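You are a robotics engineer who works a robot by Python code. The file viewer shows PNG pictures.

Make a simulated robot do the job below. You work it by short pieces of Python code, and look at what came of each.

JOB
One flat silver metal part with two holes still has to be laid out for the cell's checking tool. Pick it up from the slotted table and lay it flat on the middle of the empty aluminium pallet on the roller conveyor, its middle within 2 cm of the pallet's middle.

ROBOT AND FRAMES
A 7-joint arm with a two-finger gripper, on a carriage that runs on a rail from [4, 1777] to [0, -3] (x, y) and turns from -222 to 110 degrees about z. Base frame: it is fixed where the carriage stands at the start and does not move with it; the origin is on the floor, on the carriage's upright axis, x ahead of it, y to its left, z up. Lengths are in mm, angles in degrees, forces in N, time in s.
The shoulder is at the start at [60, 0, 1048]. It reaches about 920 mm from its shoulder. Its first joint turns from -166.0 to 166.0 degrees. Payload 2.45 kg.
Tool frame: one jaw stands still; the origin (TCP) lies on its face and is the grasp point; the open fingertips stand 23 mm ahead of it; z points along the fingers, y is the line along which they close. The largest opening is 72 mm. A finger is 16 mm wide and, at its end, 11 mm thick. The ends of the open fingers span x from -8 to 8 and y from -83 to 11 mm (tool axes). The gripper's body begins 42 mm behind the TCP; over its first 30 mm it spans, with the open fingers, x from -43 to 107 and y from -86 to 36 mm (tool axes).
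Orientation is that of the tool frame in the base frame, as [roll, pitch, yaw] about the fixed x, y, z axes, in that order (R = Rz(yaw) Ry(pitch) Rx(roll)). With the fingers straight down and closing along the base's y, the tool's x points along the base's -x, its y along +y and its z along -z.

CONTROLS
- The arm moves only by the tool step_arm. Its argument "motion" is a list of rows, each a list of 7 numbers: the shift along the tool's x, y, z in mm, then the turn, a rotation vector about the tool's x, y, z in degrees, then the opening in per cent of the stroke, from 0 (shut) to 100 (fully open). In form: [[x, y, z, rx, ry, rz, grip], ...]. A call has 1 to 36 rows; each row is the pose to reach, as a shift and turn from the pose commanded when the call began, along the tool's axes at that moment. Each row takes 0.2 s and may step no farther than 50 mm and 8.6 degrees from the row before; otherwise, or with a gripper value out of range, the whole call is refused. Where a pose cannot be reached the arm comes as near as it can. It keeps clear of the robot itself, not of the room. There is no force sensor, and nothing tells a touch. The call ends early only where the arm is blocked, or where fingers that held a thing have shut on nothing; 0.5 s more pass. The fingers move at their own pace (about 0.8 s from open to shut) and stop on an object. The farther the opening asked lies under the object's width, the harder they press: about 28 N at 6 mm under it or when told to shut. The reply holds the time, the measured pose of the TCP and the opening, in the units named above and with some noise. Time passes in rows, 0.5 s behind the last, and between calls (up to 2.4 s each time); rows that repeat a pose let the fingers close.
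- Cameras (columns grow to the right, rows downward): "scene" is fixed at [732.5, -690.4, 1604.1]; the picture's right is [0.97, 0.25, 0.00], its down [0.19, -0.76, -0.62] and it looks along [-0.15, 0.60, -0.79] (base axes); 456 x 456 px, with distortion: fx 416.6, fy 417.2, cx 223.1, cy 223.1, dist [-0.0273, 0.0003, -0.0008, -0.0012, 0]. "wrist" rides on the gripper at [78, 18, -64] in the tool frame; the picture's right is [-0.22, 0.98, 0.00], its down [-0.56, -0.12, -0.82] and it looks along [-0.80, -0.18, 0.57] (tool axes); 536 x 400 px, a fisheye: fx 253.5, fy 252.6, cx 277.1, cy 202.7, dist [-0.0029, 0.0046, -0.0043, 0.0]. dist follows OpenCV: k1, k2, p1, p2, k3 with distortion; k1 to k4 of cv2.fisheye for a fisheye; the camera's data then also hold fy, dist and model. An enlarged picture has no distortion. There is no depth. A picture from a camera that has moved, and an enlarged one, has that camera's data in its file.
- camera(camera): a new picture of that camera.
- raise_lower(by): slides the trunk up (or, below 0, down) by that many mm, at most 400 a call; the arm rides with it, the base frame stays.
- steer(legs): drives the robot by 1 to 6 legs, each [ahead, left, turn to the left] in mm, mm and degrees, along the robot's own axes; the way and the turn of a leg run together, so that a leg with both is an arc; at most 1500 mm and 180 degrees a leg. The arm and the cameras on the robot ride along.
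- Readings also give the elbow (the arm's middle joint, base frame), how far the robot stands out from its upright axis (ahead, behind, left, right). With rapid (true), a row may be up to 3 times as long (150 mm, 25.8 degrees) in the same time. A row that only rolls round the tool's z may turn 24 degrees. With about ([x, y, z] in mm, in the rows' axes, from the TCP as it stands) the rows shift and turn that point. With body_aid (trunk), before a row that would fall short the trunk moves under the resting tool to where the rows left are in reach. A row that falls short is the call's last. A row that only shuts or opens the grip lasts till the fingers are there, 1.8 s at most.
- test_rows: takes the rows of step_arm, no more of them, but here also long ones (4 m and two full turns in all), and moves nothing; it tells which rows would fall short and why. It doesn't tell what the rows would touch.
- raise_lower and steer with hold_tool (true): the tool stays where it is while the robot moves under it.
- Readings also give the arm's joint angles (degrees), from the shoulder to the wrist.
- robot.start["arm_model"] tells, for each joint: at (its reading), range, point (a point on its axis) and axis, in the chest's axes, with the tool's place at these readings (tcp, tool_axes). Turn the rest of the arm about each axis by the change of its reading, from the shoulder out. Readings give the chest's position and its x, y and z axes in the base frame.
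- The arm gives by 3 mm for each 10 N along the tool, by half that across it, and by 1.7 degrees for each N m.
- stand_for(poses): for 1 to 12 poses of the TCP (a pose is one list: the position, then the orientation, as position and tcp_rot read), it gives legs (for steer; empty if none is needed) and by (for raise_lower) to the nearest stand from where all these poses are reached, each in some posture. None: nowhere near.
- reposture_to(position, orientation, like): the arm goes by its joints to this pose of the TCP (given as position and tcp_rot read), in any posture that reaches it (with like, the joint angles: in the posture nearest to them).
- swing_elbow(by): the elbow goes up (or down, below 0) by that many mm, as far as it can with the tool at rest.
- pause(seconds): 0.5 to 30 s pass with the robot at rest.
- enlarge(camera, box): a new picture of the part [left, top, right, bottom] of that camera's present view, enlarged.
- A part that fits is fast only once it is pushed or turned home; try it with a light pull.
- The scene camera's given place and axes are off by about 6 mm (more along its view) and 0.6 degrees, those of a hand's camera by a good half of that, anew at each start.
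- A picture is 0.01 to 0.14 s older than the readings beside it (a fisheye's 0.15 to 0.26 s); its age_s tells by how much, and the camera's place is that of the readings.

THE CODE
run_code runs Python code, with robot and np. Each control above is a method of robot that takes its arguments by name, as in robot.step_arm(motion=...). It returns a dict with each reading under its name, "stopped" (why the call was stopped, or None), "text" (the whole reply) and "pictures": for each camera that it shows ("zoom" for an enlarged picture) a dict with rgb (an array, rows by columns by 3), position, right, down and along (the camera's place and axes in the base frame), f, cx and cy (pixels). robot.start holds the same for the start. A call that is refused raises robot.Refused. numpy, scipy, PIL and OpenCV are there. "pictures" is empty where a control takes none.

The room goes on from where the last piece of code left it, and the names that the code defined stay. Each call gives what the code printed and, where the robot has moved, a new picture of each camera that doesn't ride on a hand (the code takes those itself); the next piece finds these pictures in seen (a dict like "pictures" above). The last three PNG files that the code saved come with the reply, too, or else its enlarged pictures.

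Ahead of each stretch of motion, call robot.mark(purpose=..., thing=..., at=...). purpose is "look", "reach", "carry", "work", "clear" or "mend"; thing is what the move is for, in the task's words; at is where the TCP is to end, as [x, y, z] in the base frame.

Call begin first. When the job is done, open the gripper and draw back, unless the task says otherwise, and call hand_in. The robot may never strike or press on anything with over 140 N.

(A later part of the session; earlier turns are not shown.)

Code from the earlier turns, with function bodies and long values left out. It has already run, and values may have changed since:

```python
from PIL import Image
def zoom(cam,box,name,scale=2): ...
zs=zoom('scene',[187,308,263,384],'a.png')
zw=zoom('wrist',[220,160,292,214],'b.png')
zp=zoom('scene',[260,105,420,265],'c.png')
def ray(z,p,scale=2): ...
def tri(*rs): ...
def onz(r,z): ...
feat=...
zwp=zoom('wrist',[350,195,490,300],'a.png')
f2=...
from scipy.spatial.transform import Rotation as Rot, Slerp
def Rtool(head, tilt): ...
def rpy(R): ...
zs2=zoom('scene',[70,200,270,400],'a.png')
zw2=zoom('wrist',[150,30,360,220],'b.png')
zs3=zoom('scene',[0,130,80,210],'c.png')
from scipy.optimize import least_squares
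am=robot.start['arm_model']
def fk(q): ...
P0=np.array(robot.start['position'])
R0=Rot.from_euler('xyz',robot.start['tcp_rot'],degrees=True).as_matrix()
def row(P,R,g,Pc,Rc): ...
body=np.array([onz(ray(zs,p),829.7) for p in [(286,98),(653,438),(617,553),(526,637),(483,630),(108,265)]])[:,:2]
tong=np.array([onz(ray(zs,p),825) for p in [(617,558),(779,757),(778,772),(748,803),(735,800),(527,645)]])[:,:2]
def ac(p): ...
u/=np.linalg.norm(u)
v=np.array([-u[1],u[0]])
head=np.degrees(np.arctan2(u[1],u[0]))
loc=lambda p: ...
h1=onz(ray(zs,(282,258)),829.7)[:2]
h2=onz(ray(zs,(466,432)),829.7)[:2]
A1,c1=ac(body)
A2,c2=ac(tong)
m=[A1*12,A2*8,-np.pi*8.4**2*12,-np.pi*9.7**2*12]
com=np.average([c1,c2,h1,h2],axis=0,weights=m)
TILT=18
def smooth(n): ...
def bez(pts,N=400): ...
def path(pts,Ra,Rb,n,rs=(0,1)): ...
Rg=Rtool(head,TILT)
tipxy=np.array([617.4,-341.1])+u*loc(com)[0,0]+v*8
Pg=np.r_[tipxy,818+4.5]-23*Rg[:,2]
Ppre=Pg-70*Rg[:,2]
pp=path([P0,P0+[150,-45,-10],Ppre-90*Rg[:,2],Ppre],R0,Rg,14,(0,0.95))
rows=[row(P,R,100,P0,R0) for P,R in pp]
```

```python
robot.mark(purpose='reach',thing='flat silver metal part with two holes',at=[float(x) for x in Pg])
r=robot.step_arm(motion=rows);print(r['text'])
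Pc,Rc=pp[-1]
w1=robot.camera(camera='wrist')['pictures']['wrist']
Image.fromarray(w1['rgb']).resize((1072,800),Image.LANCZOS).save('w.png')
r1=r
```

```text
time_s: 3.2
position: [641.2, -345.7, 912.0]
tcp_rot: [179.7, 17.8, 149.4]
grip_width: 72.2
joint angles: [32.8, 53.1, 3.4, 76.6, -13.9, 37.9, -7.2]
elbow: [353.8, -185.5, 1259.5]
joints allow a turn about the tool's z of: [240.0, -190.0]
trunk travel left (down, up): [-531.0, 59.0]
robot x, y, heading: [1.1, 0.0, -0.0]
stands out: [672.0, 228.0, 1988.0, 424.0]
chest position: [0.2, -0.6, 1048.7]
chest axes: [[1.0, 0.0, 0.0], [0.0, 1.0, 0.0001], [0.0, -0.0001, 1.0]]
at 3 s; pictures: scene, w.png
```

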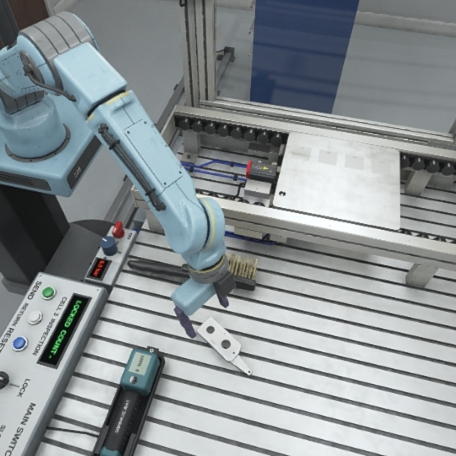

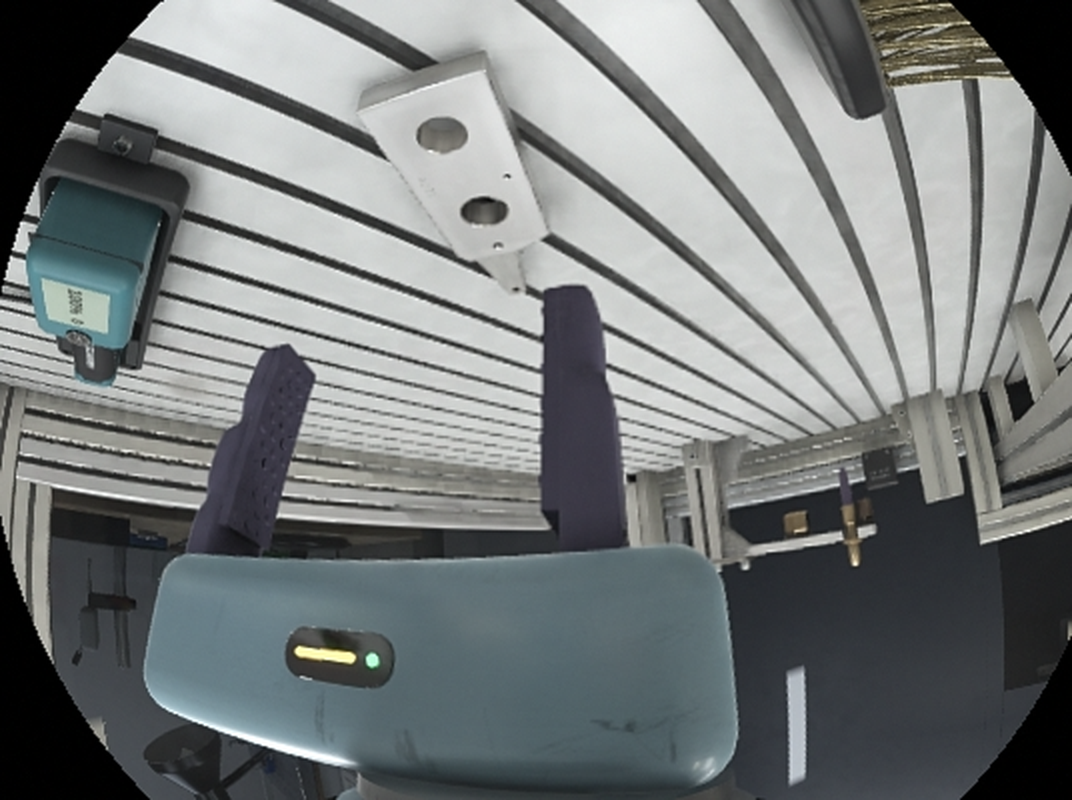

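```python
zw3=zoom('wrist',[160,15,300,155],'a.png')
zs4=zoom('scene',[165,275,245,355],'b.png')
zw4=zoom('wrist',[10,50,170,210],'c.png')
```

```text
a.png {'position': array([ 567.8, -282.8,  948.1]), 'right': array([0.7, 0.7, 0.1]), 'down': array([ 0.2, -0.3,  1. ]), 'along': array([ 0.7, -0.6, -0.3]), 'f': 647.4, 'cx': 436.7, 'cy': 660.0, 'age_s': 0.229} (536, 536, 3)
b.png {'position': array([ 732.5, -690.4, 1604.1]), 'right': array([1. , 0.2, 0. ]), 'down': array([ 0.2, -0.8, -0.6]), 'along': array([-0.2,  0.6, -0.8]), 'f': 2363.9, 'cx': 330.5, 'cy': -294.5, 'age_s': 0.11} (456, 456, 3)
c.png {'position': array([ 567.8, -282.8,  948.1]), 'right': array([0.7, 0.7, 0.1]), 'down': array([ 0.2, -0.3,  1. ]), 'along': array([ 0.7, -0.6, -0.3]), 'f': 244.4, 'cx': 524.0, 'cy': 524.0, 'age_s': 0.229} (536, 536, 3)
at 3 s; pictures: a.png, b.png, c.png
```

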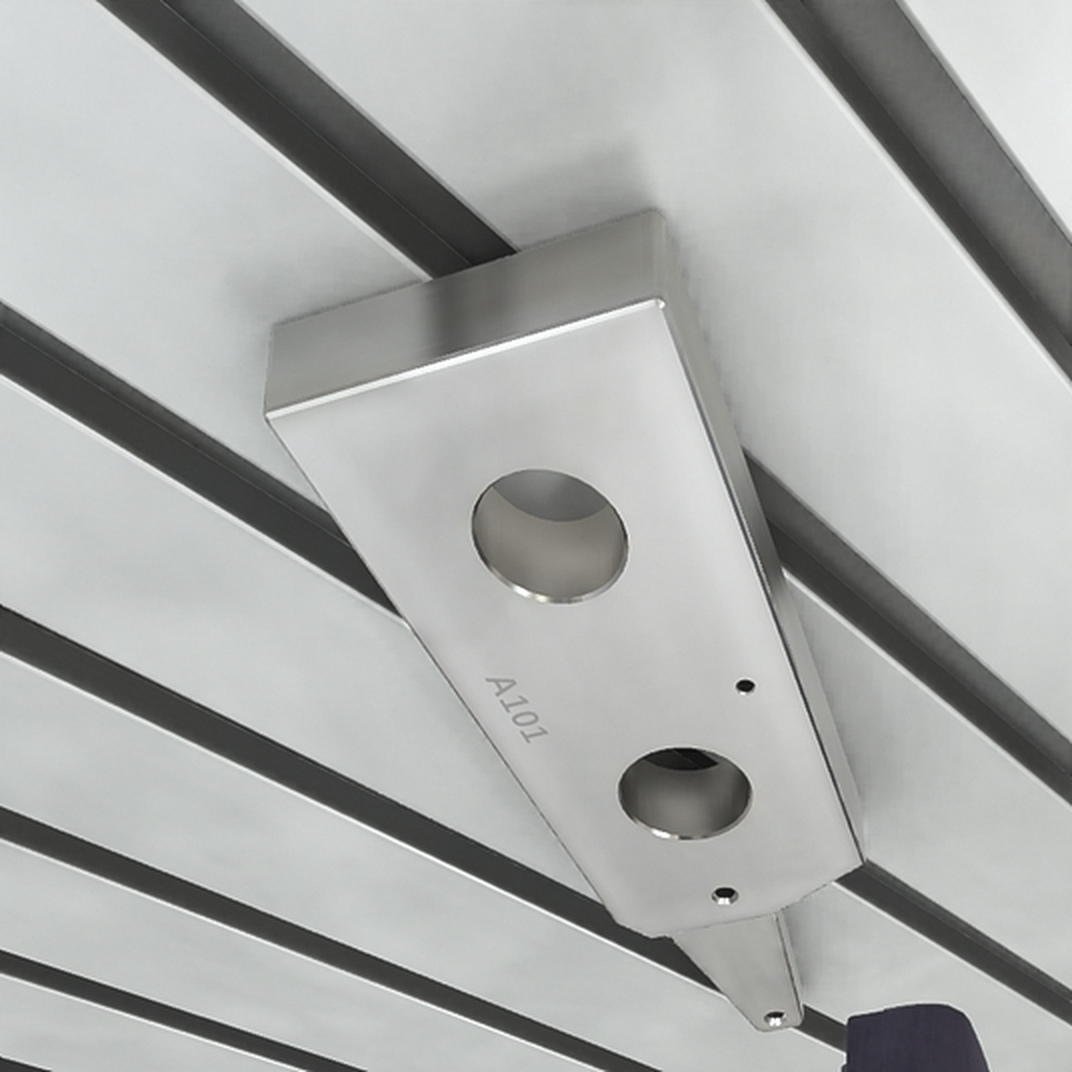

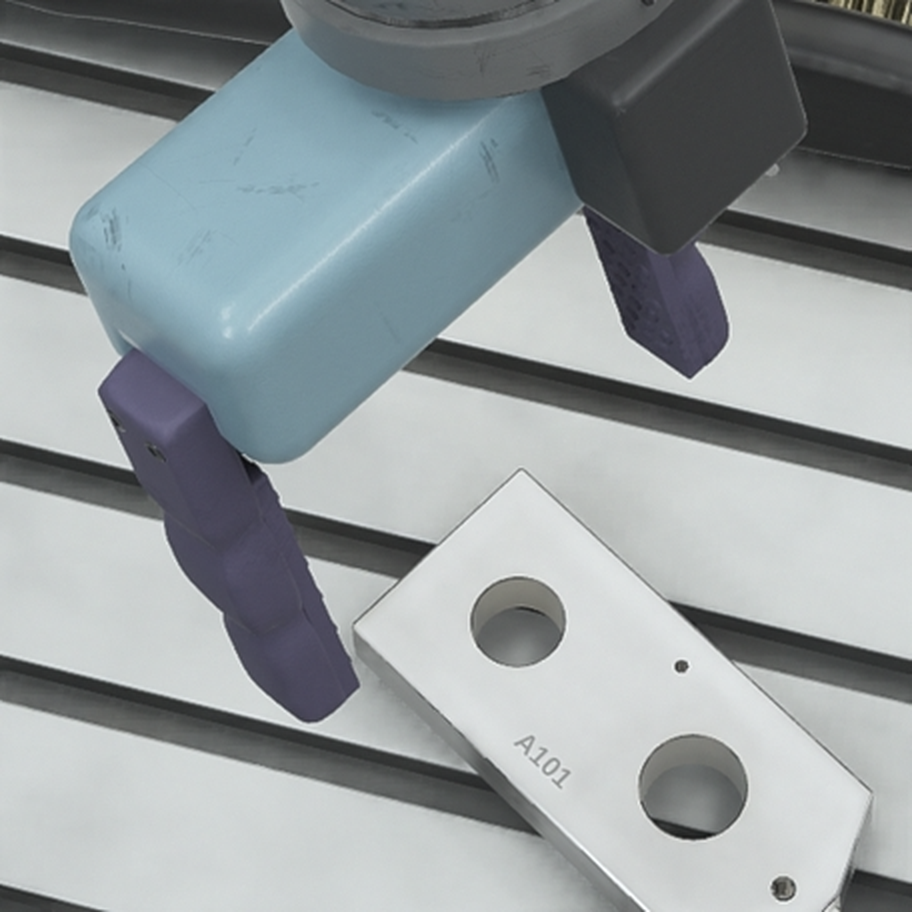

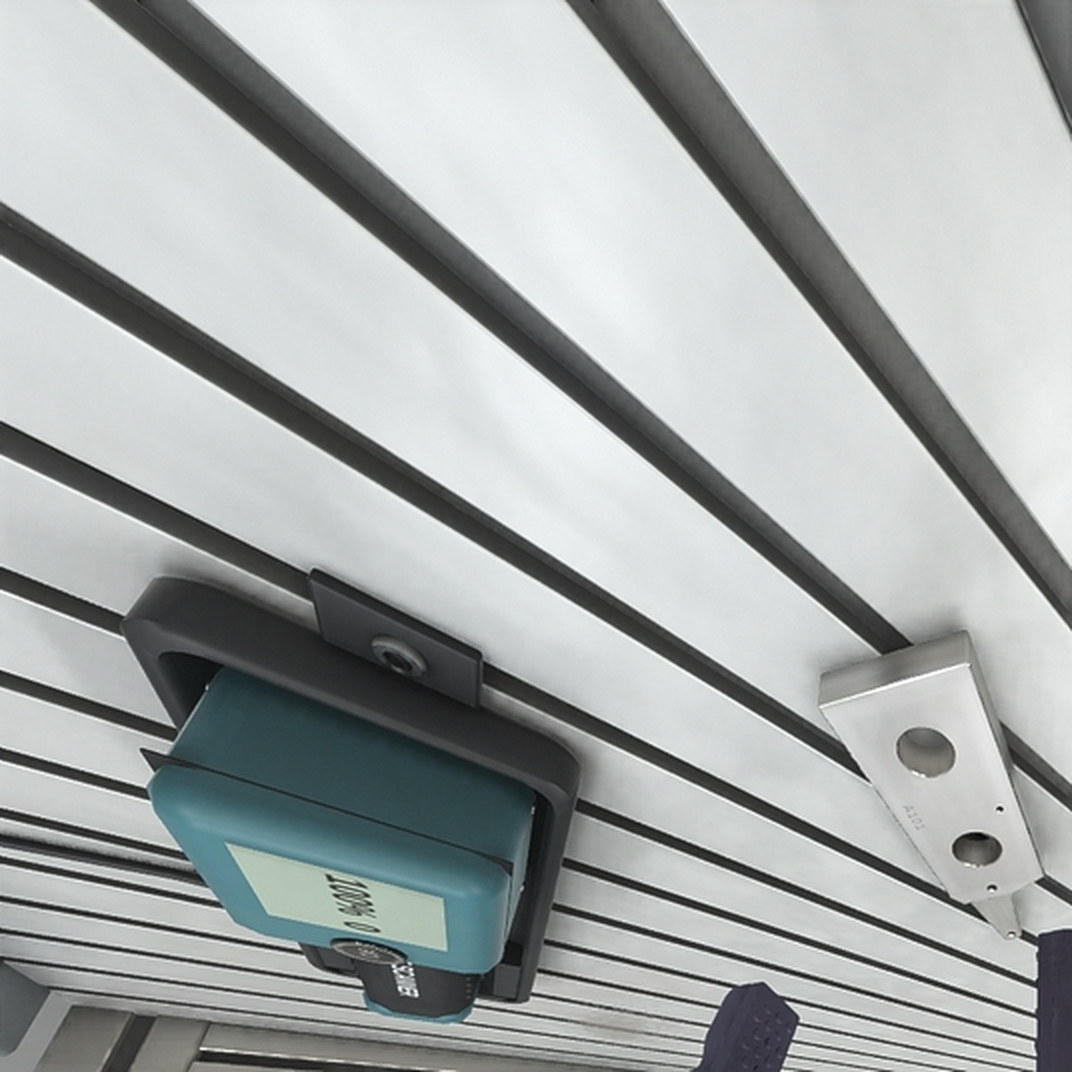

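```python
def pose(r): return np.array(r['position'],float),Rot.from_euler('xyz',r['tcp_rot'],degrees=True).as_matrix()
stops={0:pose(robot.start),1:pose(r1)}
obs=[] # (name, pic, cam, stop, px)
for k,(a,b) in feat.items(): obs+=[(k,zs,'s',0,a),(k,zw,'w',0,b)]
for k,(a,b) in f2.items(): obs+=[(k,zp,'s',0,a),(k,zwp,'w',0,b)]
for k,(a,b) in {'panel_screw':((129,408),(430,477)),'knob':((171,188),(736,343)),'holder_screw':((373,682),(401,756)),'scan_btn':((291,817),(244,850)),'scan_disp':((369,706),(349,853)),'airdisp':((194,271),(663,371)),'pdisp':((104,441),(375,481))}.items(): obs+=[(k,zs2,'s',0,a),(k,zw2,'w',0,b)]
for k,p in {'c1':(660,301),'c2':(266,416),'h1':(552,540),'h2':(686,796),'s1':(745,687),'s2':(725,895),'c3':(862,864),'tip':(775,1019),'c4':(616,920),'c2b':(273,325)}.items(): obs.append((k,zw3,'w',1,p))
for k,p in {'holder_screw':(397,659),'scan_disp':(446,899),'scan_btn':(367,951)}.items(): obs.append((k,zw4,'w',1,p))
tp={'Fp':(8,0,23),'Fm':(-8,0,23),'Mm':(-8,-72.2,23),'Mp':(8,-72.2,23)}
obs+=[('Fp',zs3,'s',0,(500,391)),('Fm',zs3,'s',0,(593,408)),('Mm',zs3,'s',0,(342,756)),('Fp',zs4,'s',1,(626,332)),('Fm',zs4,'s',1,(690,378)),('Mm',zs4,'s',1,(359,686)),('Fp',zw2,'w',0,(647,721)),('Mm',zw2,'w',0,(161,893)),('Mp',zw2,'w',0,(92,819)),('Fp',zw3,'w',1,(848,1017))]
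planes=[['c1','c2','h1','h2','s1','s2','c3','c4'],['n1','n2','n3','f1','f2','f3'],['hole','sq1','sq2','sq2b']]
def corr(z,e,st=None,se=None):
    C=np.c_[z['right'],z['down'],z['along']];o=np.array(z['position'])+C@e[:3];C=C@Rot.from_rotvec(e[3:],degrees=True).as_matrix()
    if se is not None:
        D=Rot.from_rotvec(se[3:],degrees=True).as_matrix();P=stops[st][0];o=P+se[:3]+D@(o-P);C=D@C
    z=dict(z);z['position']=o;z['right'],z['down'],z['along']=C.T;return z
def proj(z,X,scale=2):
    c=np.c_[z['right'],z['down'],z['along']].T@(X-z['position'])
    return (np.array([z['f']*c[0]/c[2]+z['cx'],z['f']*c[1]/c[2]+z['cy']])+.5)*scale-.5
def BA():
    names=sorted({o[0] for o in obs});ns=len(stops)
    X0=[np.array(tp[n],float) if n in tp else tri(*[ray(o[1],o[4]) for o in obs if o[0]==n])[0] for n in names]
    x0=np.r_[np.zeros(12+6*ns),np.ravel(X0)]
    def un(x): return x[:6],x[6:12],x[12:12+6*ns].reshape(-1,6),dict(zip(names,x[12+6*ns:].reshape(-1,3)))
    def res(x):
        es,ew,se,X=un(x);out=[]
        for n,z,c,st,p in obs:
            Y=X[n]
            if n in tp: Y=stops[st][0]+se[st][:3]+Rot.from_rotvec(se[st][3:],degrees=True).as_matrix()@stops[st][1]@Y
            zz=corr(z,es) if c=='s' else corr(z,ew,st,se[st])
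            out+=list((proj(zz,Y)-p)/(3 if n in tp else 1.5))
        out+=list(es/[4,4,6,.4,.4,.4])+list(ew/[2,2,3,.25,.25,.25])+list((se/[.3,.3,.3,.07,.07,.07]).ravel())
        for n in tp: out+=list((X[n]-tp[n])/0.6)
        for pl in planes:
            zz=np.array([X[n][2] for n in pl]);out+=list((zz-zz.mean())/0.3)
        return np.array(out)
    s=least_squares(res,x0,loss='soft_l1',f_scale=2)
    sd=np.sqrt(np.diag(np.linalg.inv(s.jac.T@s.jac)))
    return un(s.x),un(sd),s
(es,ew,se,X),(des,dew,dse,dX),s=BA()
np.set_printoptions(precision=2)
print(s.cost,len(s.fun),es,des,ew,dew,se,sep='\n')
for n in X: print(n,X[n],dX[n])
print([(o[0],o[2],o[3],np.round(s.fun[2*i:2*i+2],1)) for i,o in enumerate(obs) if np.abs(s.fun[2*i:2*i+2]).max()>1.3])
```

```text
31.431187373341675
208
[ 1.88  5.9   3.72 -0.19 -0.01 -0.03]
[2.13 2.01 1.08 0.14 0.15 0.08]
[ 1.86 -1.47 -4.75  0.16 -0.09  0.13]
[0.49 0.46 0.55 0.09 0.09 0.12]
[[-0.03 -0.02 -0.07 -0.01  0.02 -0.05]
 [ 0.02  0.03  0.09 -0.01 -0.01  0.04]]
Fm [-8.03  0.06 22.79] [0.47 0.47 0.52]
Fp [ 7.95  0.62 23.04] [0.41 0.45 0.41]
Mm [ -7.85 -73.37  23.13] [0.4  0.47 0.42]
Mp [  7.79 -72.1   22.93] [0.47 0.49 0.5 ]
airdisp [ 376.9  -271.69  829.32] [0.71 0.74 1.13]
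c1 [ 620.82 -343.3   821.14] [0.52 0.58 0.65]
c2 [ 600.26 -378.85  820.96] [0.49 0.57 0.62]
c2b [ 600.17 -378.88  808.7 ] [0.51 0.58 0.68]
c3 [ 693.96 -385.8   821.18] [0.58 0.62 0.65]
c4 [ 674.93 -422.61  820.92] [0.55 0.61 0.64]
f1 [688.06 131.21 945.33] [1.21 1.26 0.99]
f2 [817.48 130.48 945.26] [1.33 1.35 1.01]
f3 [969.6  129.49 945.24] [1.54 1.5  1.02]
h1 [ 627.88 -371.02  821.27] [0.51 0.58 0.63]
h2 [ 664.46 -392.35  821.22] [0.55 0.6  0.64]
holder_screw [ 528.25 -437.83  816.28] [0.54 0.68 0.76]
hole [711.29 -96.98 949.13] [0.89 0.97 0.94]
knob [ 360.95 -246.12  858.64] [0.7  0.72 1.1 ]
n1 [ 686.81 -153.45  945.31] [0.81 0.89 0.93]
n2 [ 816.9  -154.34  945.26] [0.91 1.03 0.96]
n3 [ 968.62 -155.11  945.28] [1.11 1.2  0.98]
panel_screw [ 385.59 -355.48  845.44] [0.65 0.71 0.99]
pdisp [ 382.25 -373.97  846.49] [0.65 0.71 0.98]
s1 [ 657.24 -371.99  821.37] [0.55 0.59 0.64]
s2 [ 683.34 -405.69  821.23] [0.56 0.61 0.64]
scan_btn [ 527.76 -510.16  862.19] [0.56 0.68 0.75]
scan_disp [ 543.44 -463.07  861.37] [0.55 0.94 0.76]
sq1 [754.68  15.97 948.97] [1.08 1.14 0.97]
sq2 [773.12  15.23 949.1 ] [1.09 1.15 0.97]
sq2b [772.91  58.25 949.19] [1.16 1.2  0.98]
tip [ 719.35 -432.13  817.13] [0.6  0.64 0.69]
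[('c2b', 'w', 0, array([-0.4, -2.4])), ('scan_disp', 's', 0, array([1.6, 2.5])), ('scan_disp', 'w', 0, array([2. , 0.8])), ('Fp', 'w', 0, array([-3.2, -0.2]))]
at 3 s; pictures: none, as the robot has not moved
```

```python
u=(X['c3']-X['c1']+X['c4']-X['c2'])[:2];u/=np.linalg.norm(u);v=np.array([-u[1],u[0]])
head=np.degrees(np.arctan2(u[1],u[0]));print(head,(X['c1']-X['c2'])[:2]@v)
Rg=Rtool(head,TILT)
tipxy=X['c1'][:2]+u*53.5+v*2.5
Pg=np.r_[tipxy,809+4.3]-23*Rg[:,2]
pp=path([Pc,Pg-35*Rg[:,2]+np.r_[v*2,0],Pg],Rc,Rg,7)
rows=[row(P,R,100-20*min(1,(i+1)/5),Pc,Rc) for i,(P,R) in enumerate(pp)]
print(Pg)
robot.mark(purpose='reach',thing='flat silver metal part with two holes',at=[float(x) for x in Pg])
r2=robot.step_arm(motion=rows);print(r2['text'])
Pc,Rc=pp[-1]
zw5=zoom('wrist',[140,70,320,250],'a.png')
zs5=zoom('scene',[180,295,270,385],'b.png')
```

```text
-30.268711962087277 41.07197097485415
[ 662.15 -364.52  835.17]
time_s: 4.9
position: [660.2, -362.8, 835.2]
tcp_rot: [180.0, 18.0, 149.4]
grip_width: 57.3
joint angles: [32.8, 63.4, 3.0, 68.5, -13.4, 35.1, -6.8]
elbow: [379.8, -203.3, 1196.9]
joints allow a turn about the tool's z of: [230.0, -190.0]
trunk travel left (down, up): [-531.0, 59.0]
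robot x, y, heading: [1.1, 0.0, -0.0]
stands out: [692.0, 228.0, 1988.0, 435.0]
chest position: [0.2, -0.6, 1048.7]
chest axes: [[1.0, 0.0, 0.0], [0.0, 1.0, 0.0], [0.0, 0.0, 1.0]]
a.png {'position': array([ 587.4, -301.3,  872.1]), 'right': array([0.67, 0.74, 0.07]), 'down': array([ 0.18, -0.25,  0.95]), 'along': array([ 0.72, -0.63, -0.3 ]), 'f': 618.9, 'cx': 418.1, 'cy': 405.3, 'age_s': 0.241} (536, 536, 3)
b.png {'position': array([ 732.5, -690.4, 1604.1]), 'right': array([0.97, 0.25, 0.  ]), 'down': array([ 0.19, -0.76, -0.62]), 'along': array([-0.15,  0.6 , -0.79]), 'f': 2095.1, 'cx': 217.9, 'cy': -361.8, 'age_s': 0.089} (456, 456, 3)
at 5 s; pictures: scene, a.png, b.png
```

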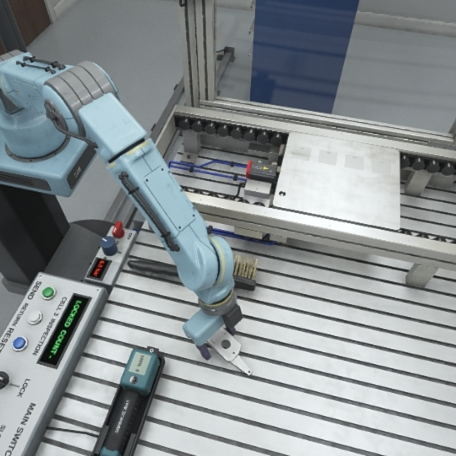

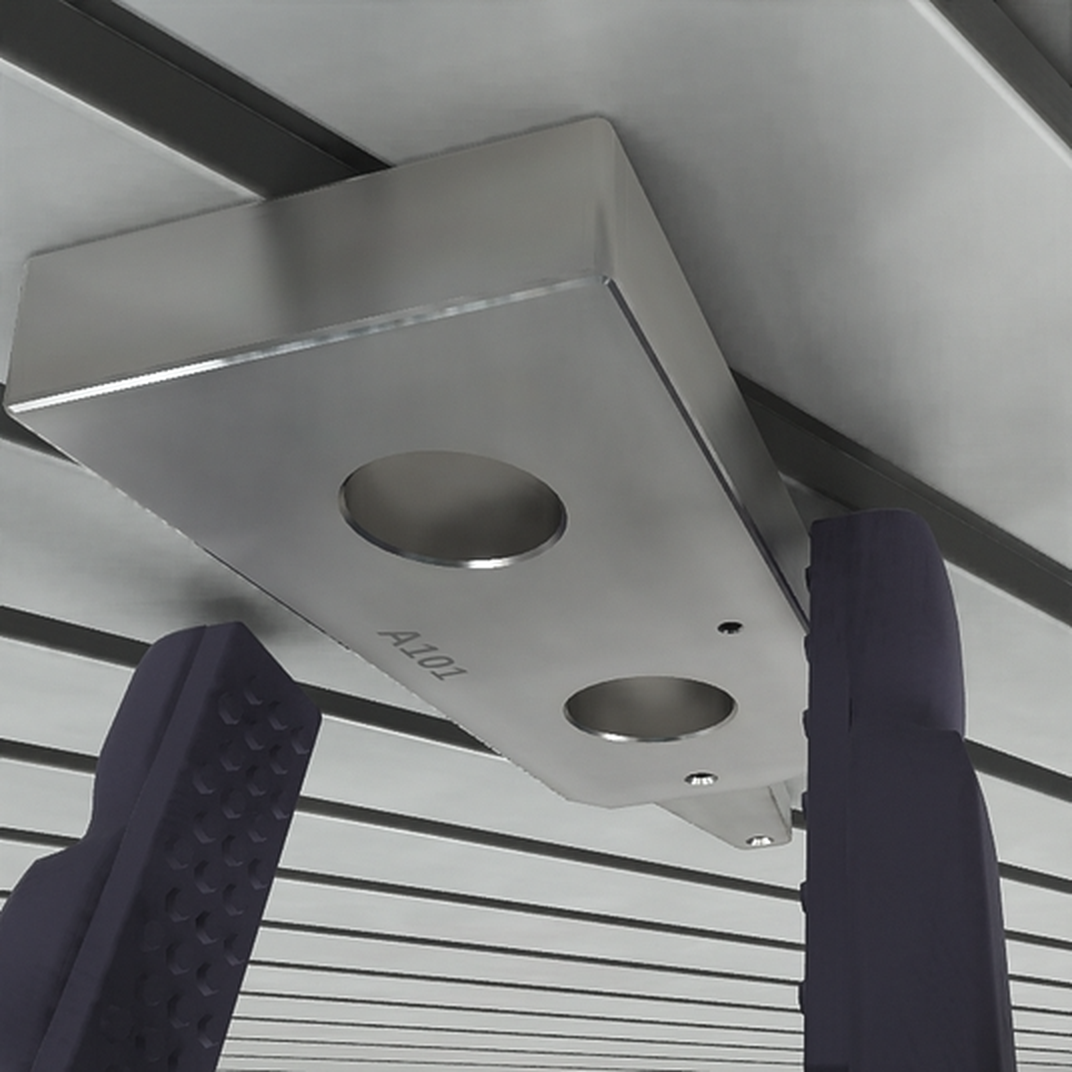

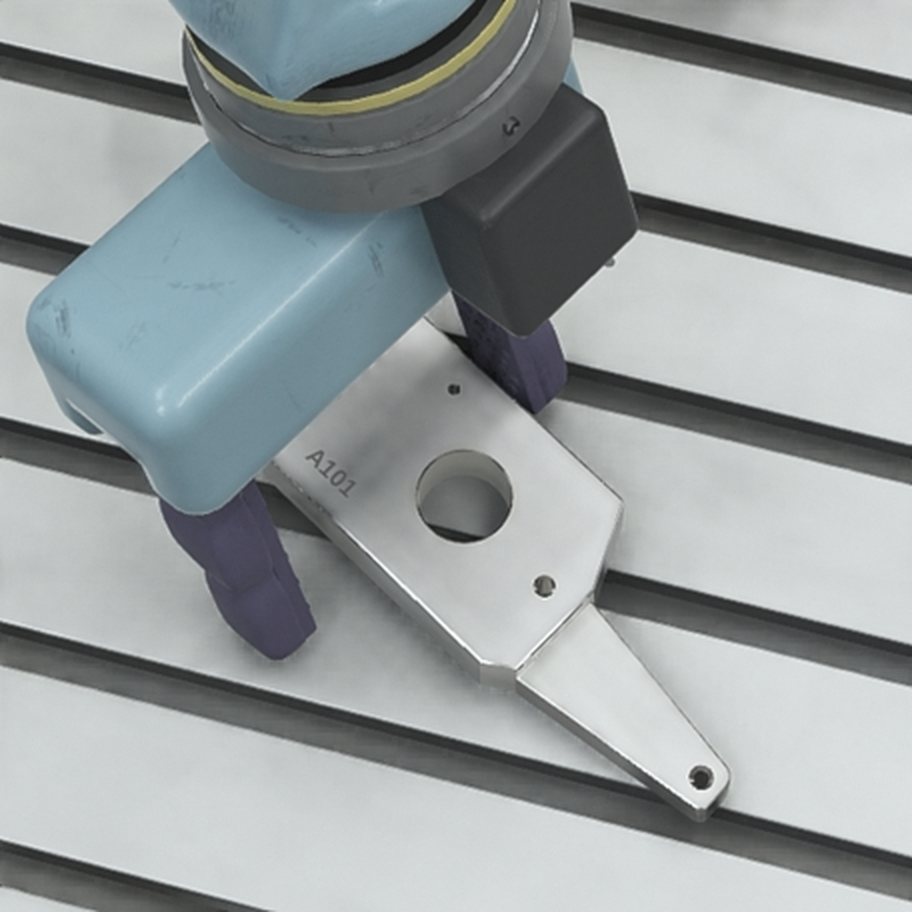

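```python
stops[2]=pose(r2)
for k,p in {'c1':(607,280),'c2':(8,410),'s1':(730,627),'s2':(701,779),'tip':(760,841),'c4':(566,798),'c2b':(26,258)}.items(): obs.append((k,zw5,'w',2,p))
obs.append(('Fp',zw5,'w',2,(811,523)))
(es,ew,se,X),(des,dew,dse,dX),s=BA()
print(s.cost,es,ew,se,sep='\n')
for n in ['c1','c2','c2b','s1','s2','tip','hole','sq2','n2','Fp']: print(n,X[n],dX[n])
P,R=stops[2]
for t in [(8,0,23),(-8,0,23)]:
    Y=P+R@np.array(t);print(Y,(Y-X['c1'])[:2]@u,(Y-X['c1'])[:2]@v)
zpal=np.mean([X[n][2] for n in planes[2]])
cs=np.array([onz(ray(corr(zp,es),p),zpal) for p in [(165,157),(794,258),(795,712),(68,571)]])
print(cs,cs.mean(0))
```

```text
50.72127551863197
[ 1.88  5.81  1.94 -0.2   0.03 -0.05]
[ 2.15 -1.65 -5.33  0.13 -0.08  0.15]
[[-0.1  -0.02 -0.06 -0.01  0.06 -0.05]
 [ 0.59 -0.13 -0.17  0.01 -0.    0.06]
 [-0.4   0.16  0.27 -0.03 -0.05 -0.02]]
c1 [ 621.5  -343.16  820.41] [0.5  0.55 0.54]
c2 [ 600.91 -378.84  820.12] [0.47 0.54 0.52]
c2b [ 600.67 -378.83  808.2 ] [0.48 0.56 0.55]
s1 [ 658.   -371.98  820.49] [0.52 0.56 0.53]
s2 [ 684.2  -405.78  820.48] [0.53 0.57 0.53]
tip [ 720.37 -432.25  816.26] [0.56 0.6  0.57]
hole [712.19 -96.2  948.83] [0.87 0.94 0.89]
sq2 [774.24  16.36 948.81] [1.06 1.11 0.92]
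n2 [ 818.09 -153.72  944.96] [0.87 1.   0.9 ]
Fp [ 7.87  0.63 22.96] [0.41 0.45 0.42]
[ 659.77 -362.54  810.85] 42.81910326868577 2.54371935755036
[ 672.87 -370.29  815.8 ] 58.035753162068964 2.4557346873210464
[[ 696.75  103.41  948.8 ]
 [ 954.39  104.2   948.8 ]
 [ 952.75 -134.53  948.8 ]
 [ 697.28 -133.39  948.8 ]] [825.29 -15.08 948.8 ]
at 5 s; pictures: none, as the robot has not moved
```

```python
Pg2=Pc+np.r_[u*2.0-v*1.7,-1.0]
robot.mark(purpose='reach',thing='flat silver metal part with two holes',at=[float(x) for x in Pg2])
r3=robot.step_arm(motion=[row(Pg2,Rc,66,Pc,Rc),row(Pg2,Rc,0,Pc,Rc)]);print(r3['text'])
Pc=Pg2
zw6=zoom('wrist',[140,70,320,250],'a.png')
zs6=zoom('scene',[180,295,270,385],'b.png')
```

```text
time_s: 6.0
position: [661.0, -366.9, 833.8]
tcp_rot: [180.0, 18.0, 149.4]
grip_width: 41.3
joint angles: [33.0, 63.7, 3.1, 67.9, -13.5, 35.4, -7.1]
elbow: [381.7, -205.5, 1195.0]
joints allow a turn about the tool's z of: [230.0, -190.0]
trunk travel left (down, up): [-531.0, 59.0]
robot x, y, heading: [1.1, 0.0, -0.0]
stands out: [692.0, 228.0, 1988.0, 438.0]
chest position: [0.1, -0.5, 1048.7]
chest axes: [[1.0, 0.0, 0.0001], [0.0, 1.0, -0.0001], [-0.0001, 0.0001, 1.0]]
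a.png {'position': array([ 587.8, -302.8,  871.4]), 'right': array([0.67, 0.74, 0.07]), 'down': array([ 0.18, -0.25,  0.95]), 'along': array([ 0.72, -0.63, -0.3 ]), 'f': 618.9, 'cx': 418.1, 'cy': 405.3, 'age_s': 0.243} (536, 536, 3)
b.png {'position': array([ 732.5, -690.4, 1604.1]), 'right': array([0.97, 0.25, 0.  ]), 'down': array([ 0.19, -0.76, -0.62]), 'along': array([-0.15,  0.6 , -0.79]), 'f': 2095.1, 'cx': 217.9, 'cy': -361.8, 'age_s': 0.091} (456, 456, 3)
at 6 s; pictures: scene, a.png, b.png
```

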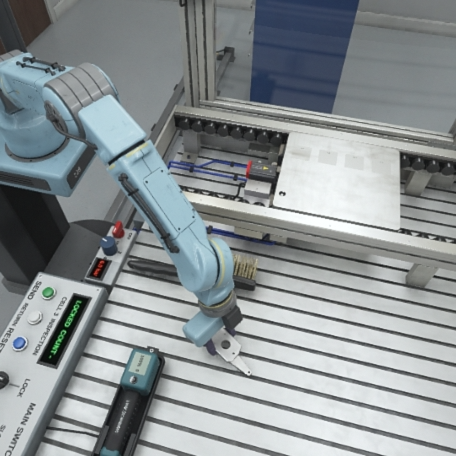

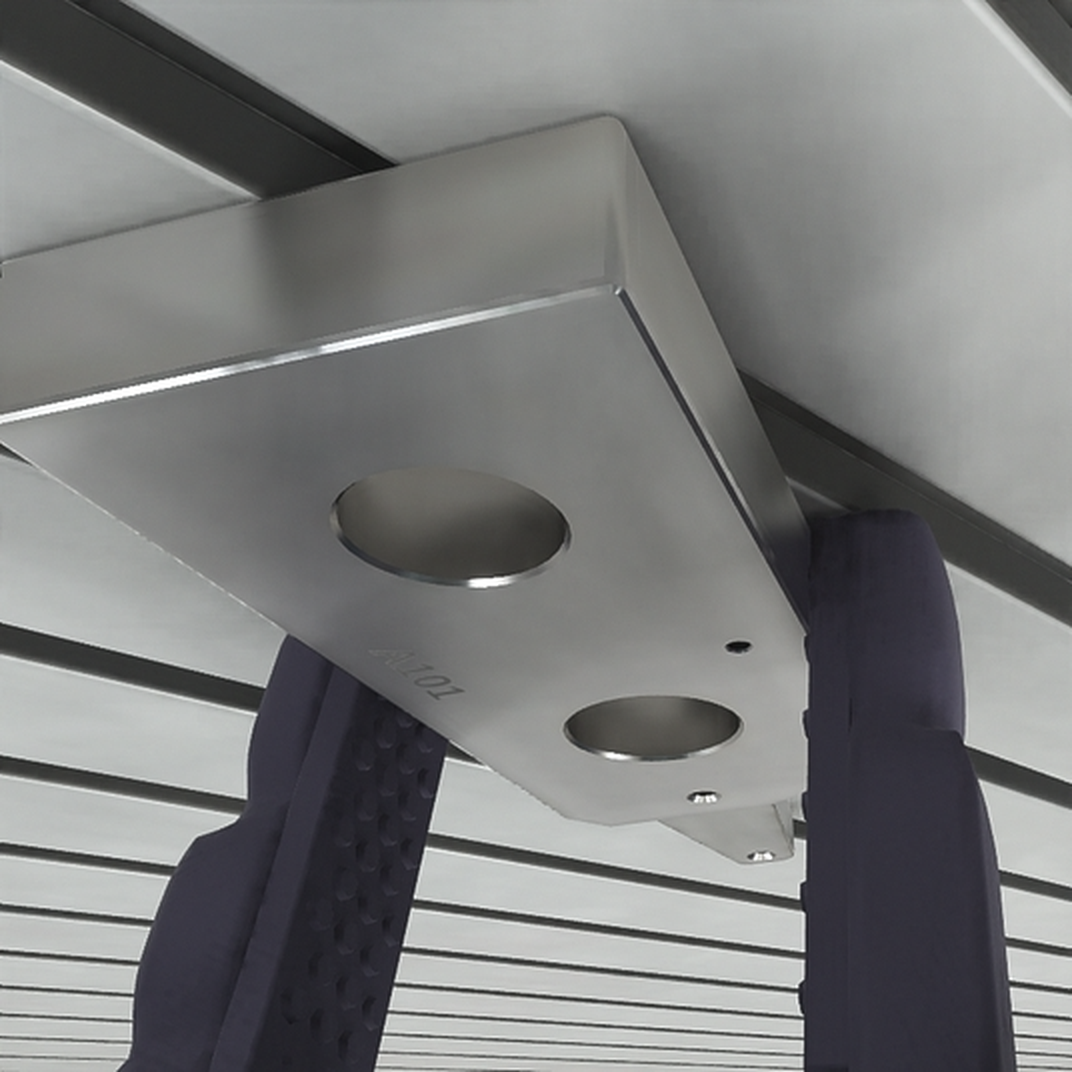

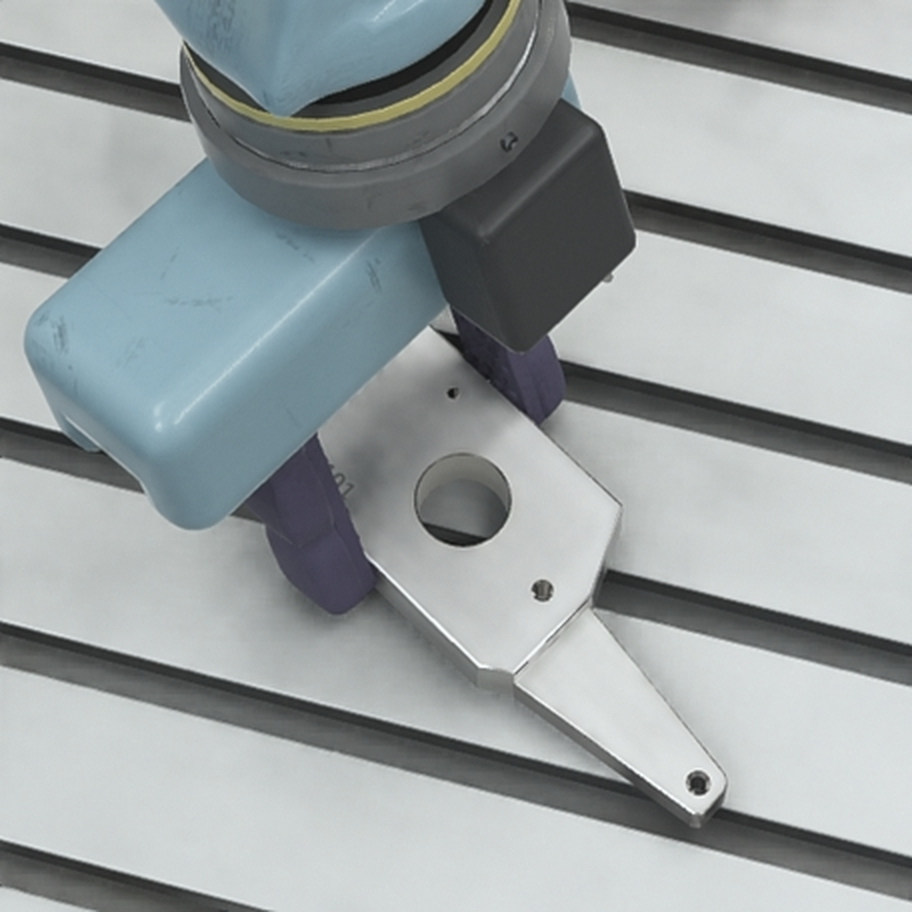

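```python
Rp=Rtool(0,TILT)
Pplace=np.array([811.5,5.7,974.4]);Pover=Pplace+[0,0,16]
pp=path([Pc,Pc+[0,0,150],[680,-340,1075],[770,-120,1045],Pover+[-3,0,50],Pover],Rc,Rp,22,(0.12,0.92))
rows=[row(P,R,0,Pc,Rc) for P,R in pp]
Pm,Rm=pose(r3)
partT=[Rm.T@(np.r_[X['c1'][:2]+u*a+v*b,808.3]-Pm) for a,b in [(0,0),(0,-41),(85,0),(134,-27)]]+[np.array([107,36,-42]),np.array([-43,36,-42])]
for P,R in pp:
    Y=np.array([P+R@t for t in partT])
    cl=np.hypot(np.maximum(-172-Y[:,1],0),np.maximum(Y[:,2]-949,0)).min()
    print(P,round(cl),round(np.linalg.norm(P-181.6*R[:,2]-[60,0,1048.6])))
print(np.linalg.norm(np.diff(np.array(rows)[:,:3],axis=0),axis=1).max())
print(robot.test_rows(motion=rows+[row(Pplace,Rp,0,Pc,Rc)])['text'])
```

```text
[ 663.02 -366.99  836.96] 106 651
[ 663.06 -366.93  845.28] 106 651
[ 663.24 -366.62  858.94] 106 650
[ 663.77 -365.64  877.64] 105 650
[ 665.05 -363.13  900.9 ] 102 650
[ 667.76 -357.56  927.82] 99 651
[ 672.84 -346.56  956.62] 93 653
[ 681.16 -327.81  984.01] 87 655
[ 692.56 -301.19 1006.28] 84 658
[ 705.91 -269.1  1022.01] 84 660
[ 720.08 -234.19 1031.95] 76 663
[ 734.33 -198.31 1037.43] 65 667
[ 748.18 -162.77 1039.54] 65 671
[ 761.27 -128.57 1039.09] 65 677
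[ 773.32  -96.53 1036.62] 62 683
[ 784.1   -67.44 1032.47] 58 689
[ 793.39  -42.03 1026.8 ] 52 695
[ 801.    -21.08 1019.62] 45 700
[ 806.67   -5.59 1010.82] 36 704
[ 810.05    3.09 1000.97] 26 705
[811.28   5.54 993.17] 19 705
[811.5   5.7 990.4] 16 705
38.98764349830479
every row is in reach
at 6 s; pictures: scene
```

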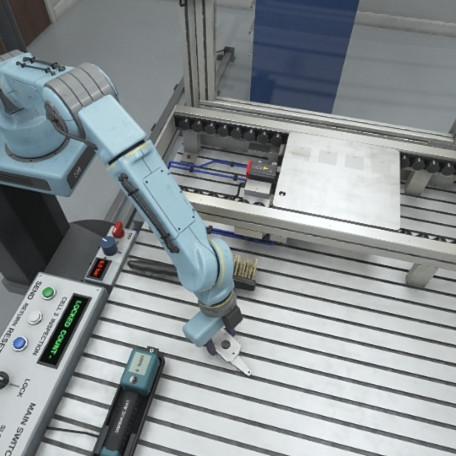

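```python
robot.mark(purpose='carry',thing='flat silver metal part with two holes',at=[float(x) for x in Pplace])
r4=robot.step_arm(motion=rows);print(r4['text'],r4['stopped'])
Pc,Rc=pp[-1]
zw7=zoom('wrist',[140,70,320,250],'a.png')
zs7=zoom('scene',[260,105,420,265],'b.png')
zw8=zoom('wrist',[290,40,500,250],'c.png')
```

```text
time_s: 9.1
position: [751.4, -155.1, 1040.4]
tcp_rot: [179.9, 18.1, 169.9]
grip_width: 0.2
joint angles: [16.5, 49.6, 7.9, 59.7, -23.4, 62.2, -15.9]
elbow: [380.3, -90.9, 1280.3]
joints allow a turn about the tool's z of: [240.0, -170.0]
trunk travel left (down, up): [-530.0, 60.0]
robot x, y, heading: [1.1, 0.0, -0.0]
stands out: [779.0, 228.0, 1988.0, 233.0]
chest position: [0.4, 0.1, 1047.1]
chest axes: [[1.0, -0.0002, 0.0001], [0.0002, 1.0, 0.0002], [-0.0001, -0.0002, 1.0]]
stopped in row 14: the held thing left the tool; the commanded pose is now the measured one stopped in row 14: the held thing left the tool; the commanded pose is now the measured one
a.png {'position': array([ 659.2, -119.8, 1075.5]), 'right': array([0.37, 0.93, 0.07]), 'down': array([ 0.25, -0.17,  0.95]), 'along': array([ 0.89, -0.34, -0.3 ]), 'f': 618.9, 'cx': 418.1, 'cy': 405.3, 'age_s': 0.234} (536, 536, 3)
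b.png {'position': array([ 732.5, -690.4, 1604.1]), 'right': array([0.97, 0.25, 0.  ]), 'down': array([ 0.19, -0.76, -0.62]), 'along': array([-0.15,  0.6 , -0.79]), 'f': 1173.3, 'cx': -104.1, 'cy': 335.8, 'age_s': 0.115} (456, 456, 3)
c.png {'position': array([ 659.2, -119.8, 1075.5]), 'right': array([0.37, 0.93, 0.07]), 'down': array([ 0.25, -0.17,  0.95]), 'along': array([ 0.89, -0.34, -0.3 ]), 'f': 354.3, 'cx': -18.4, 'cy': 424.2, 'age_s': 0.234} (536, 536, 3)
at 9 s; pictures: scene, a.png, b.png, c.png
```

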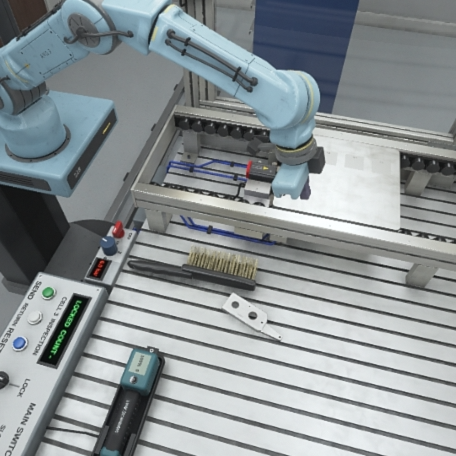

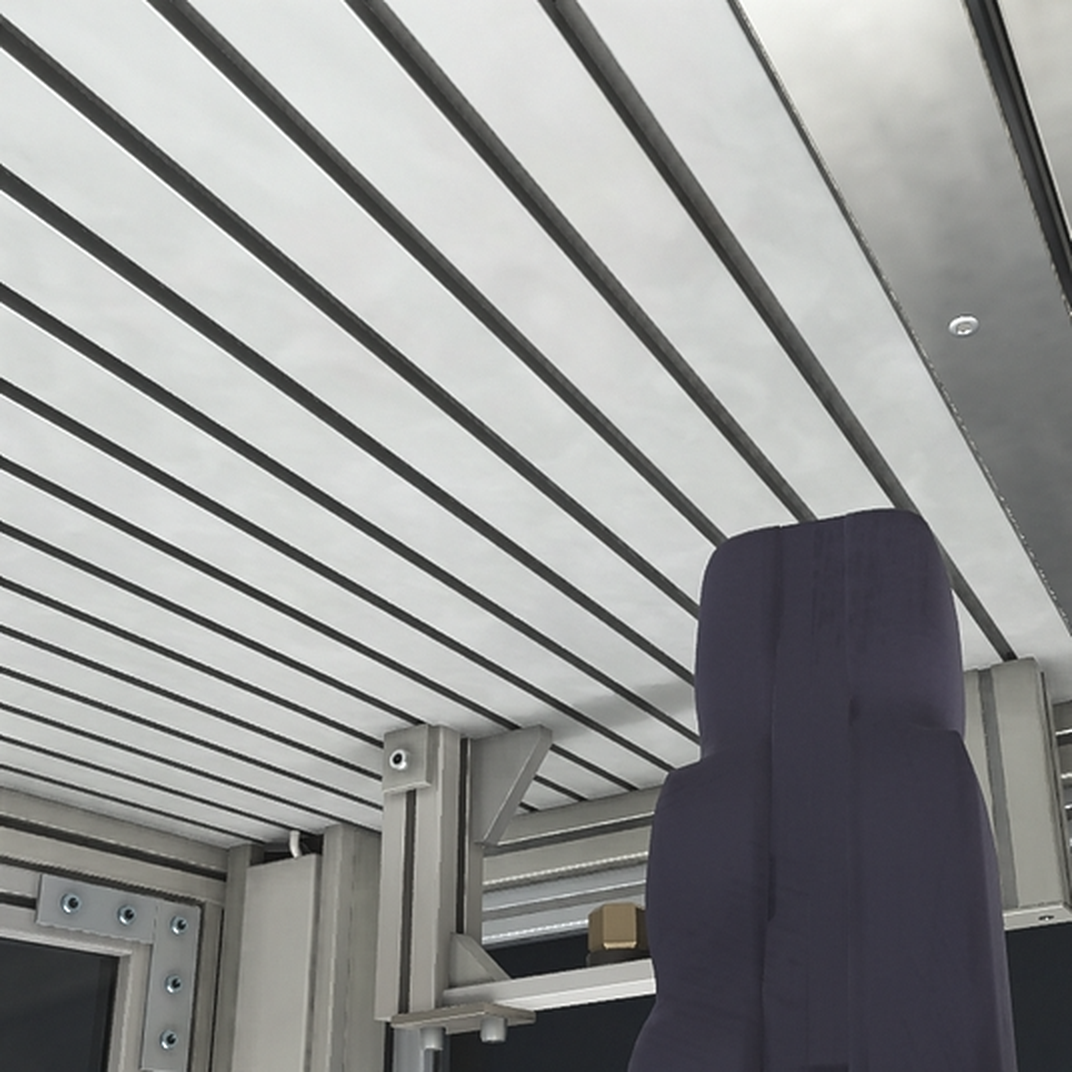

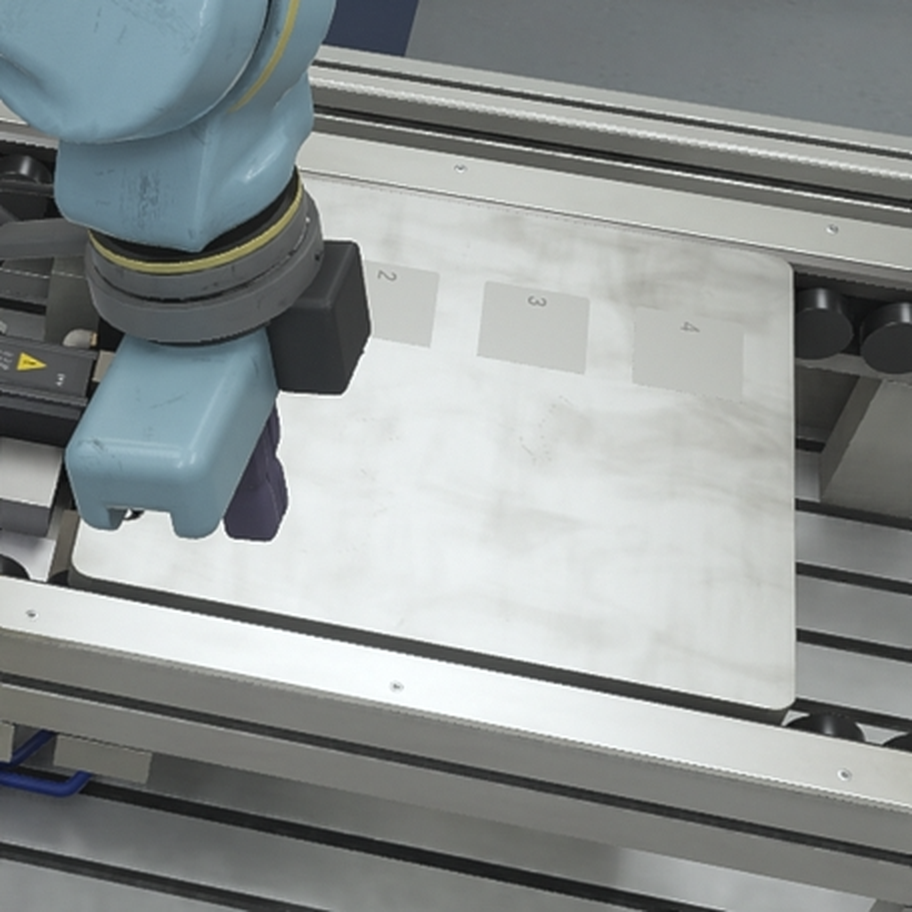

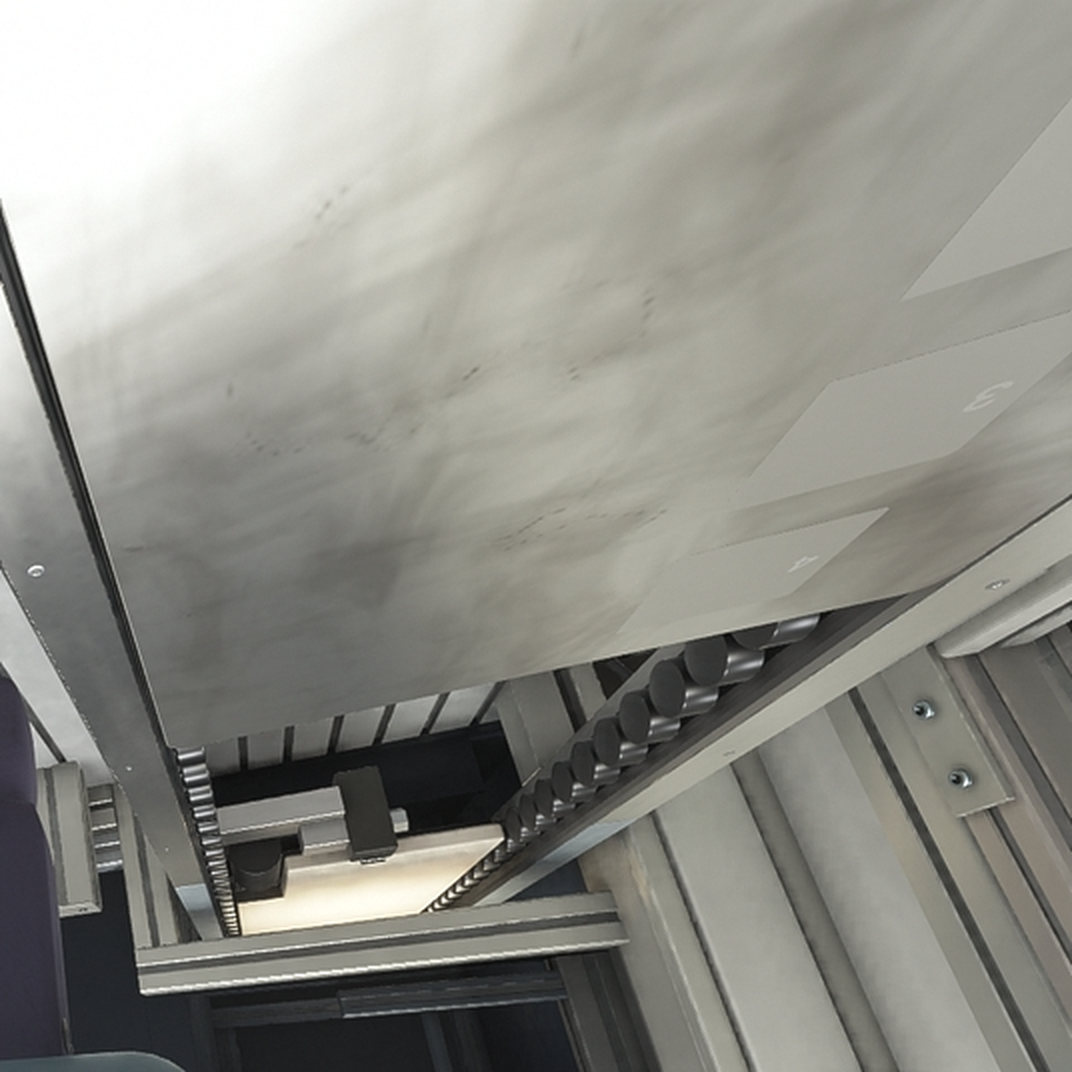

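```python
zs8=zoom('scene',[214,279,290,355],'a.png')
zs9=zoom('scene',[70,200,270,400],'b.png')
w4=robot.camera(camera='wrist')['pictures']['wrist']
Image.fromarray(w4['rgb']).resize((1072,800),Image.LANCZOS).save('w.png')
```

```text
a.png {'position': array([ 732.5, -690.4, 1604.1]), 'right': array([0.97, 0.25, 0.  ]), 'down': array([ 0.19, -0.76, -0.62]), 'along': array([-0.15,  0.6 , -0.79]), 'f': 2484.0, 'cx': 54.6, 'cy': -333.2, 'age_s': 0.115} (456, 456, 3)
b.png {'position': array([ 732.5, -690.4, 1604.1]), 'right': array([0.97, 0.25, 0.  ]), 'down': array([ 0.19, -0.76, -0.62]), 'along': array([-0.15,  0.6 , -0.79]), 'f': 942.6, 'cx': 348.8, 'cy': 52.3, 'age_s': 0.115} (456, 456, 3)
at 9 s; pictures: a.png, b.png, w.png
```

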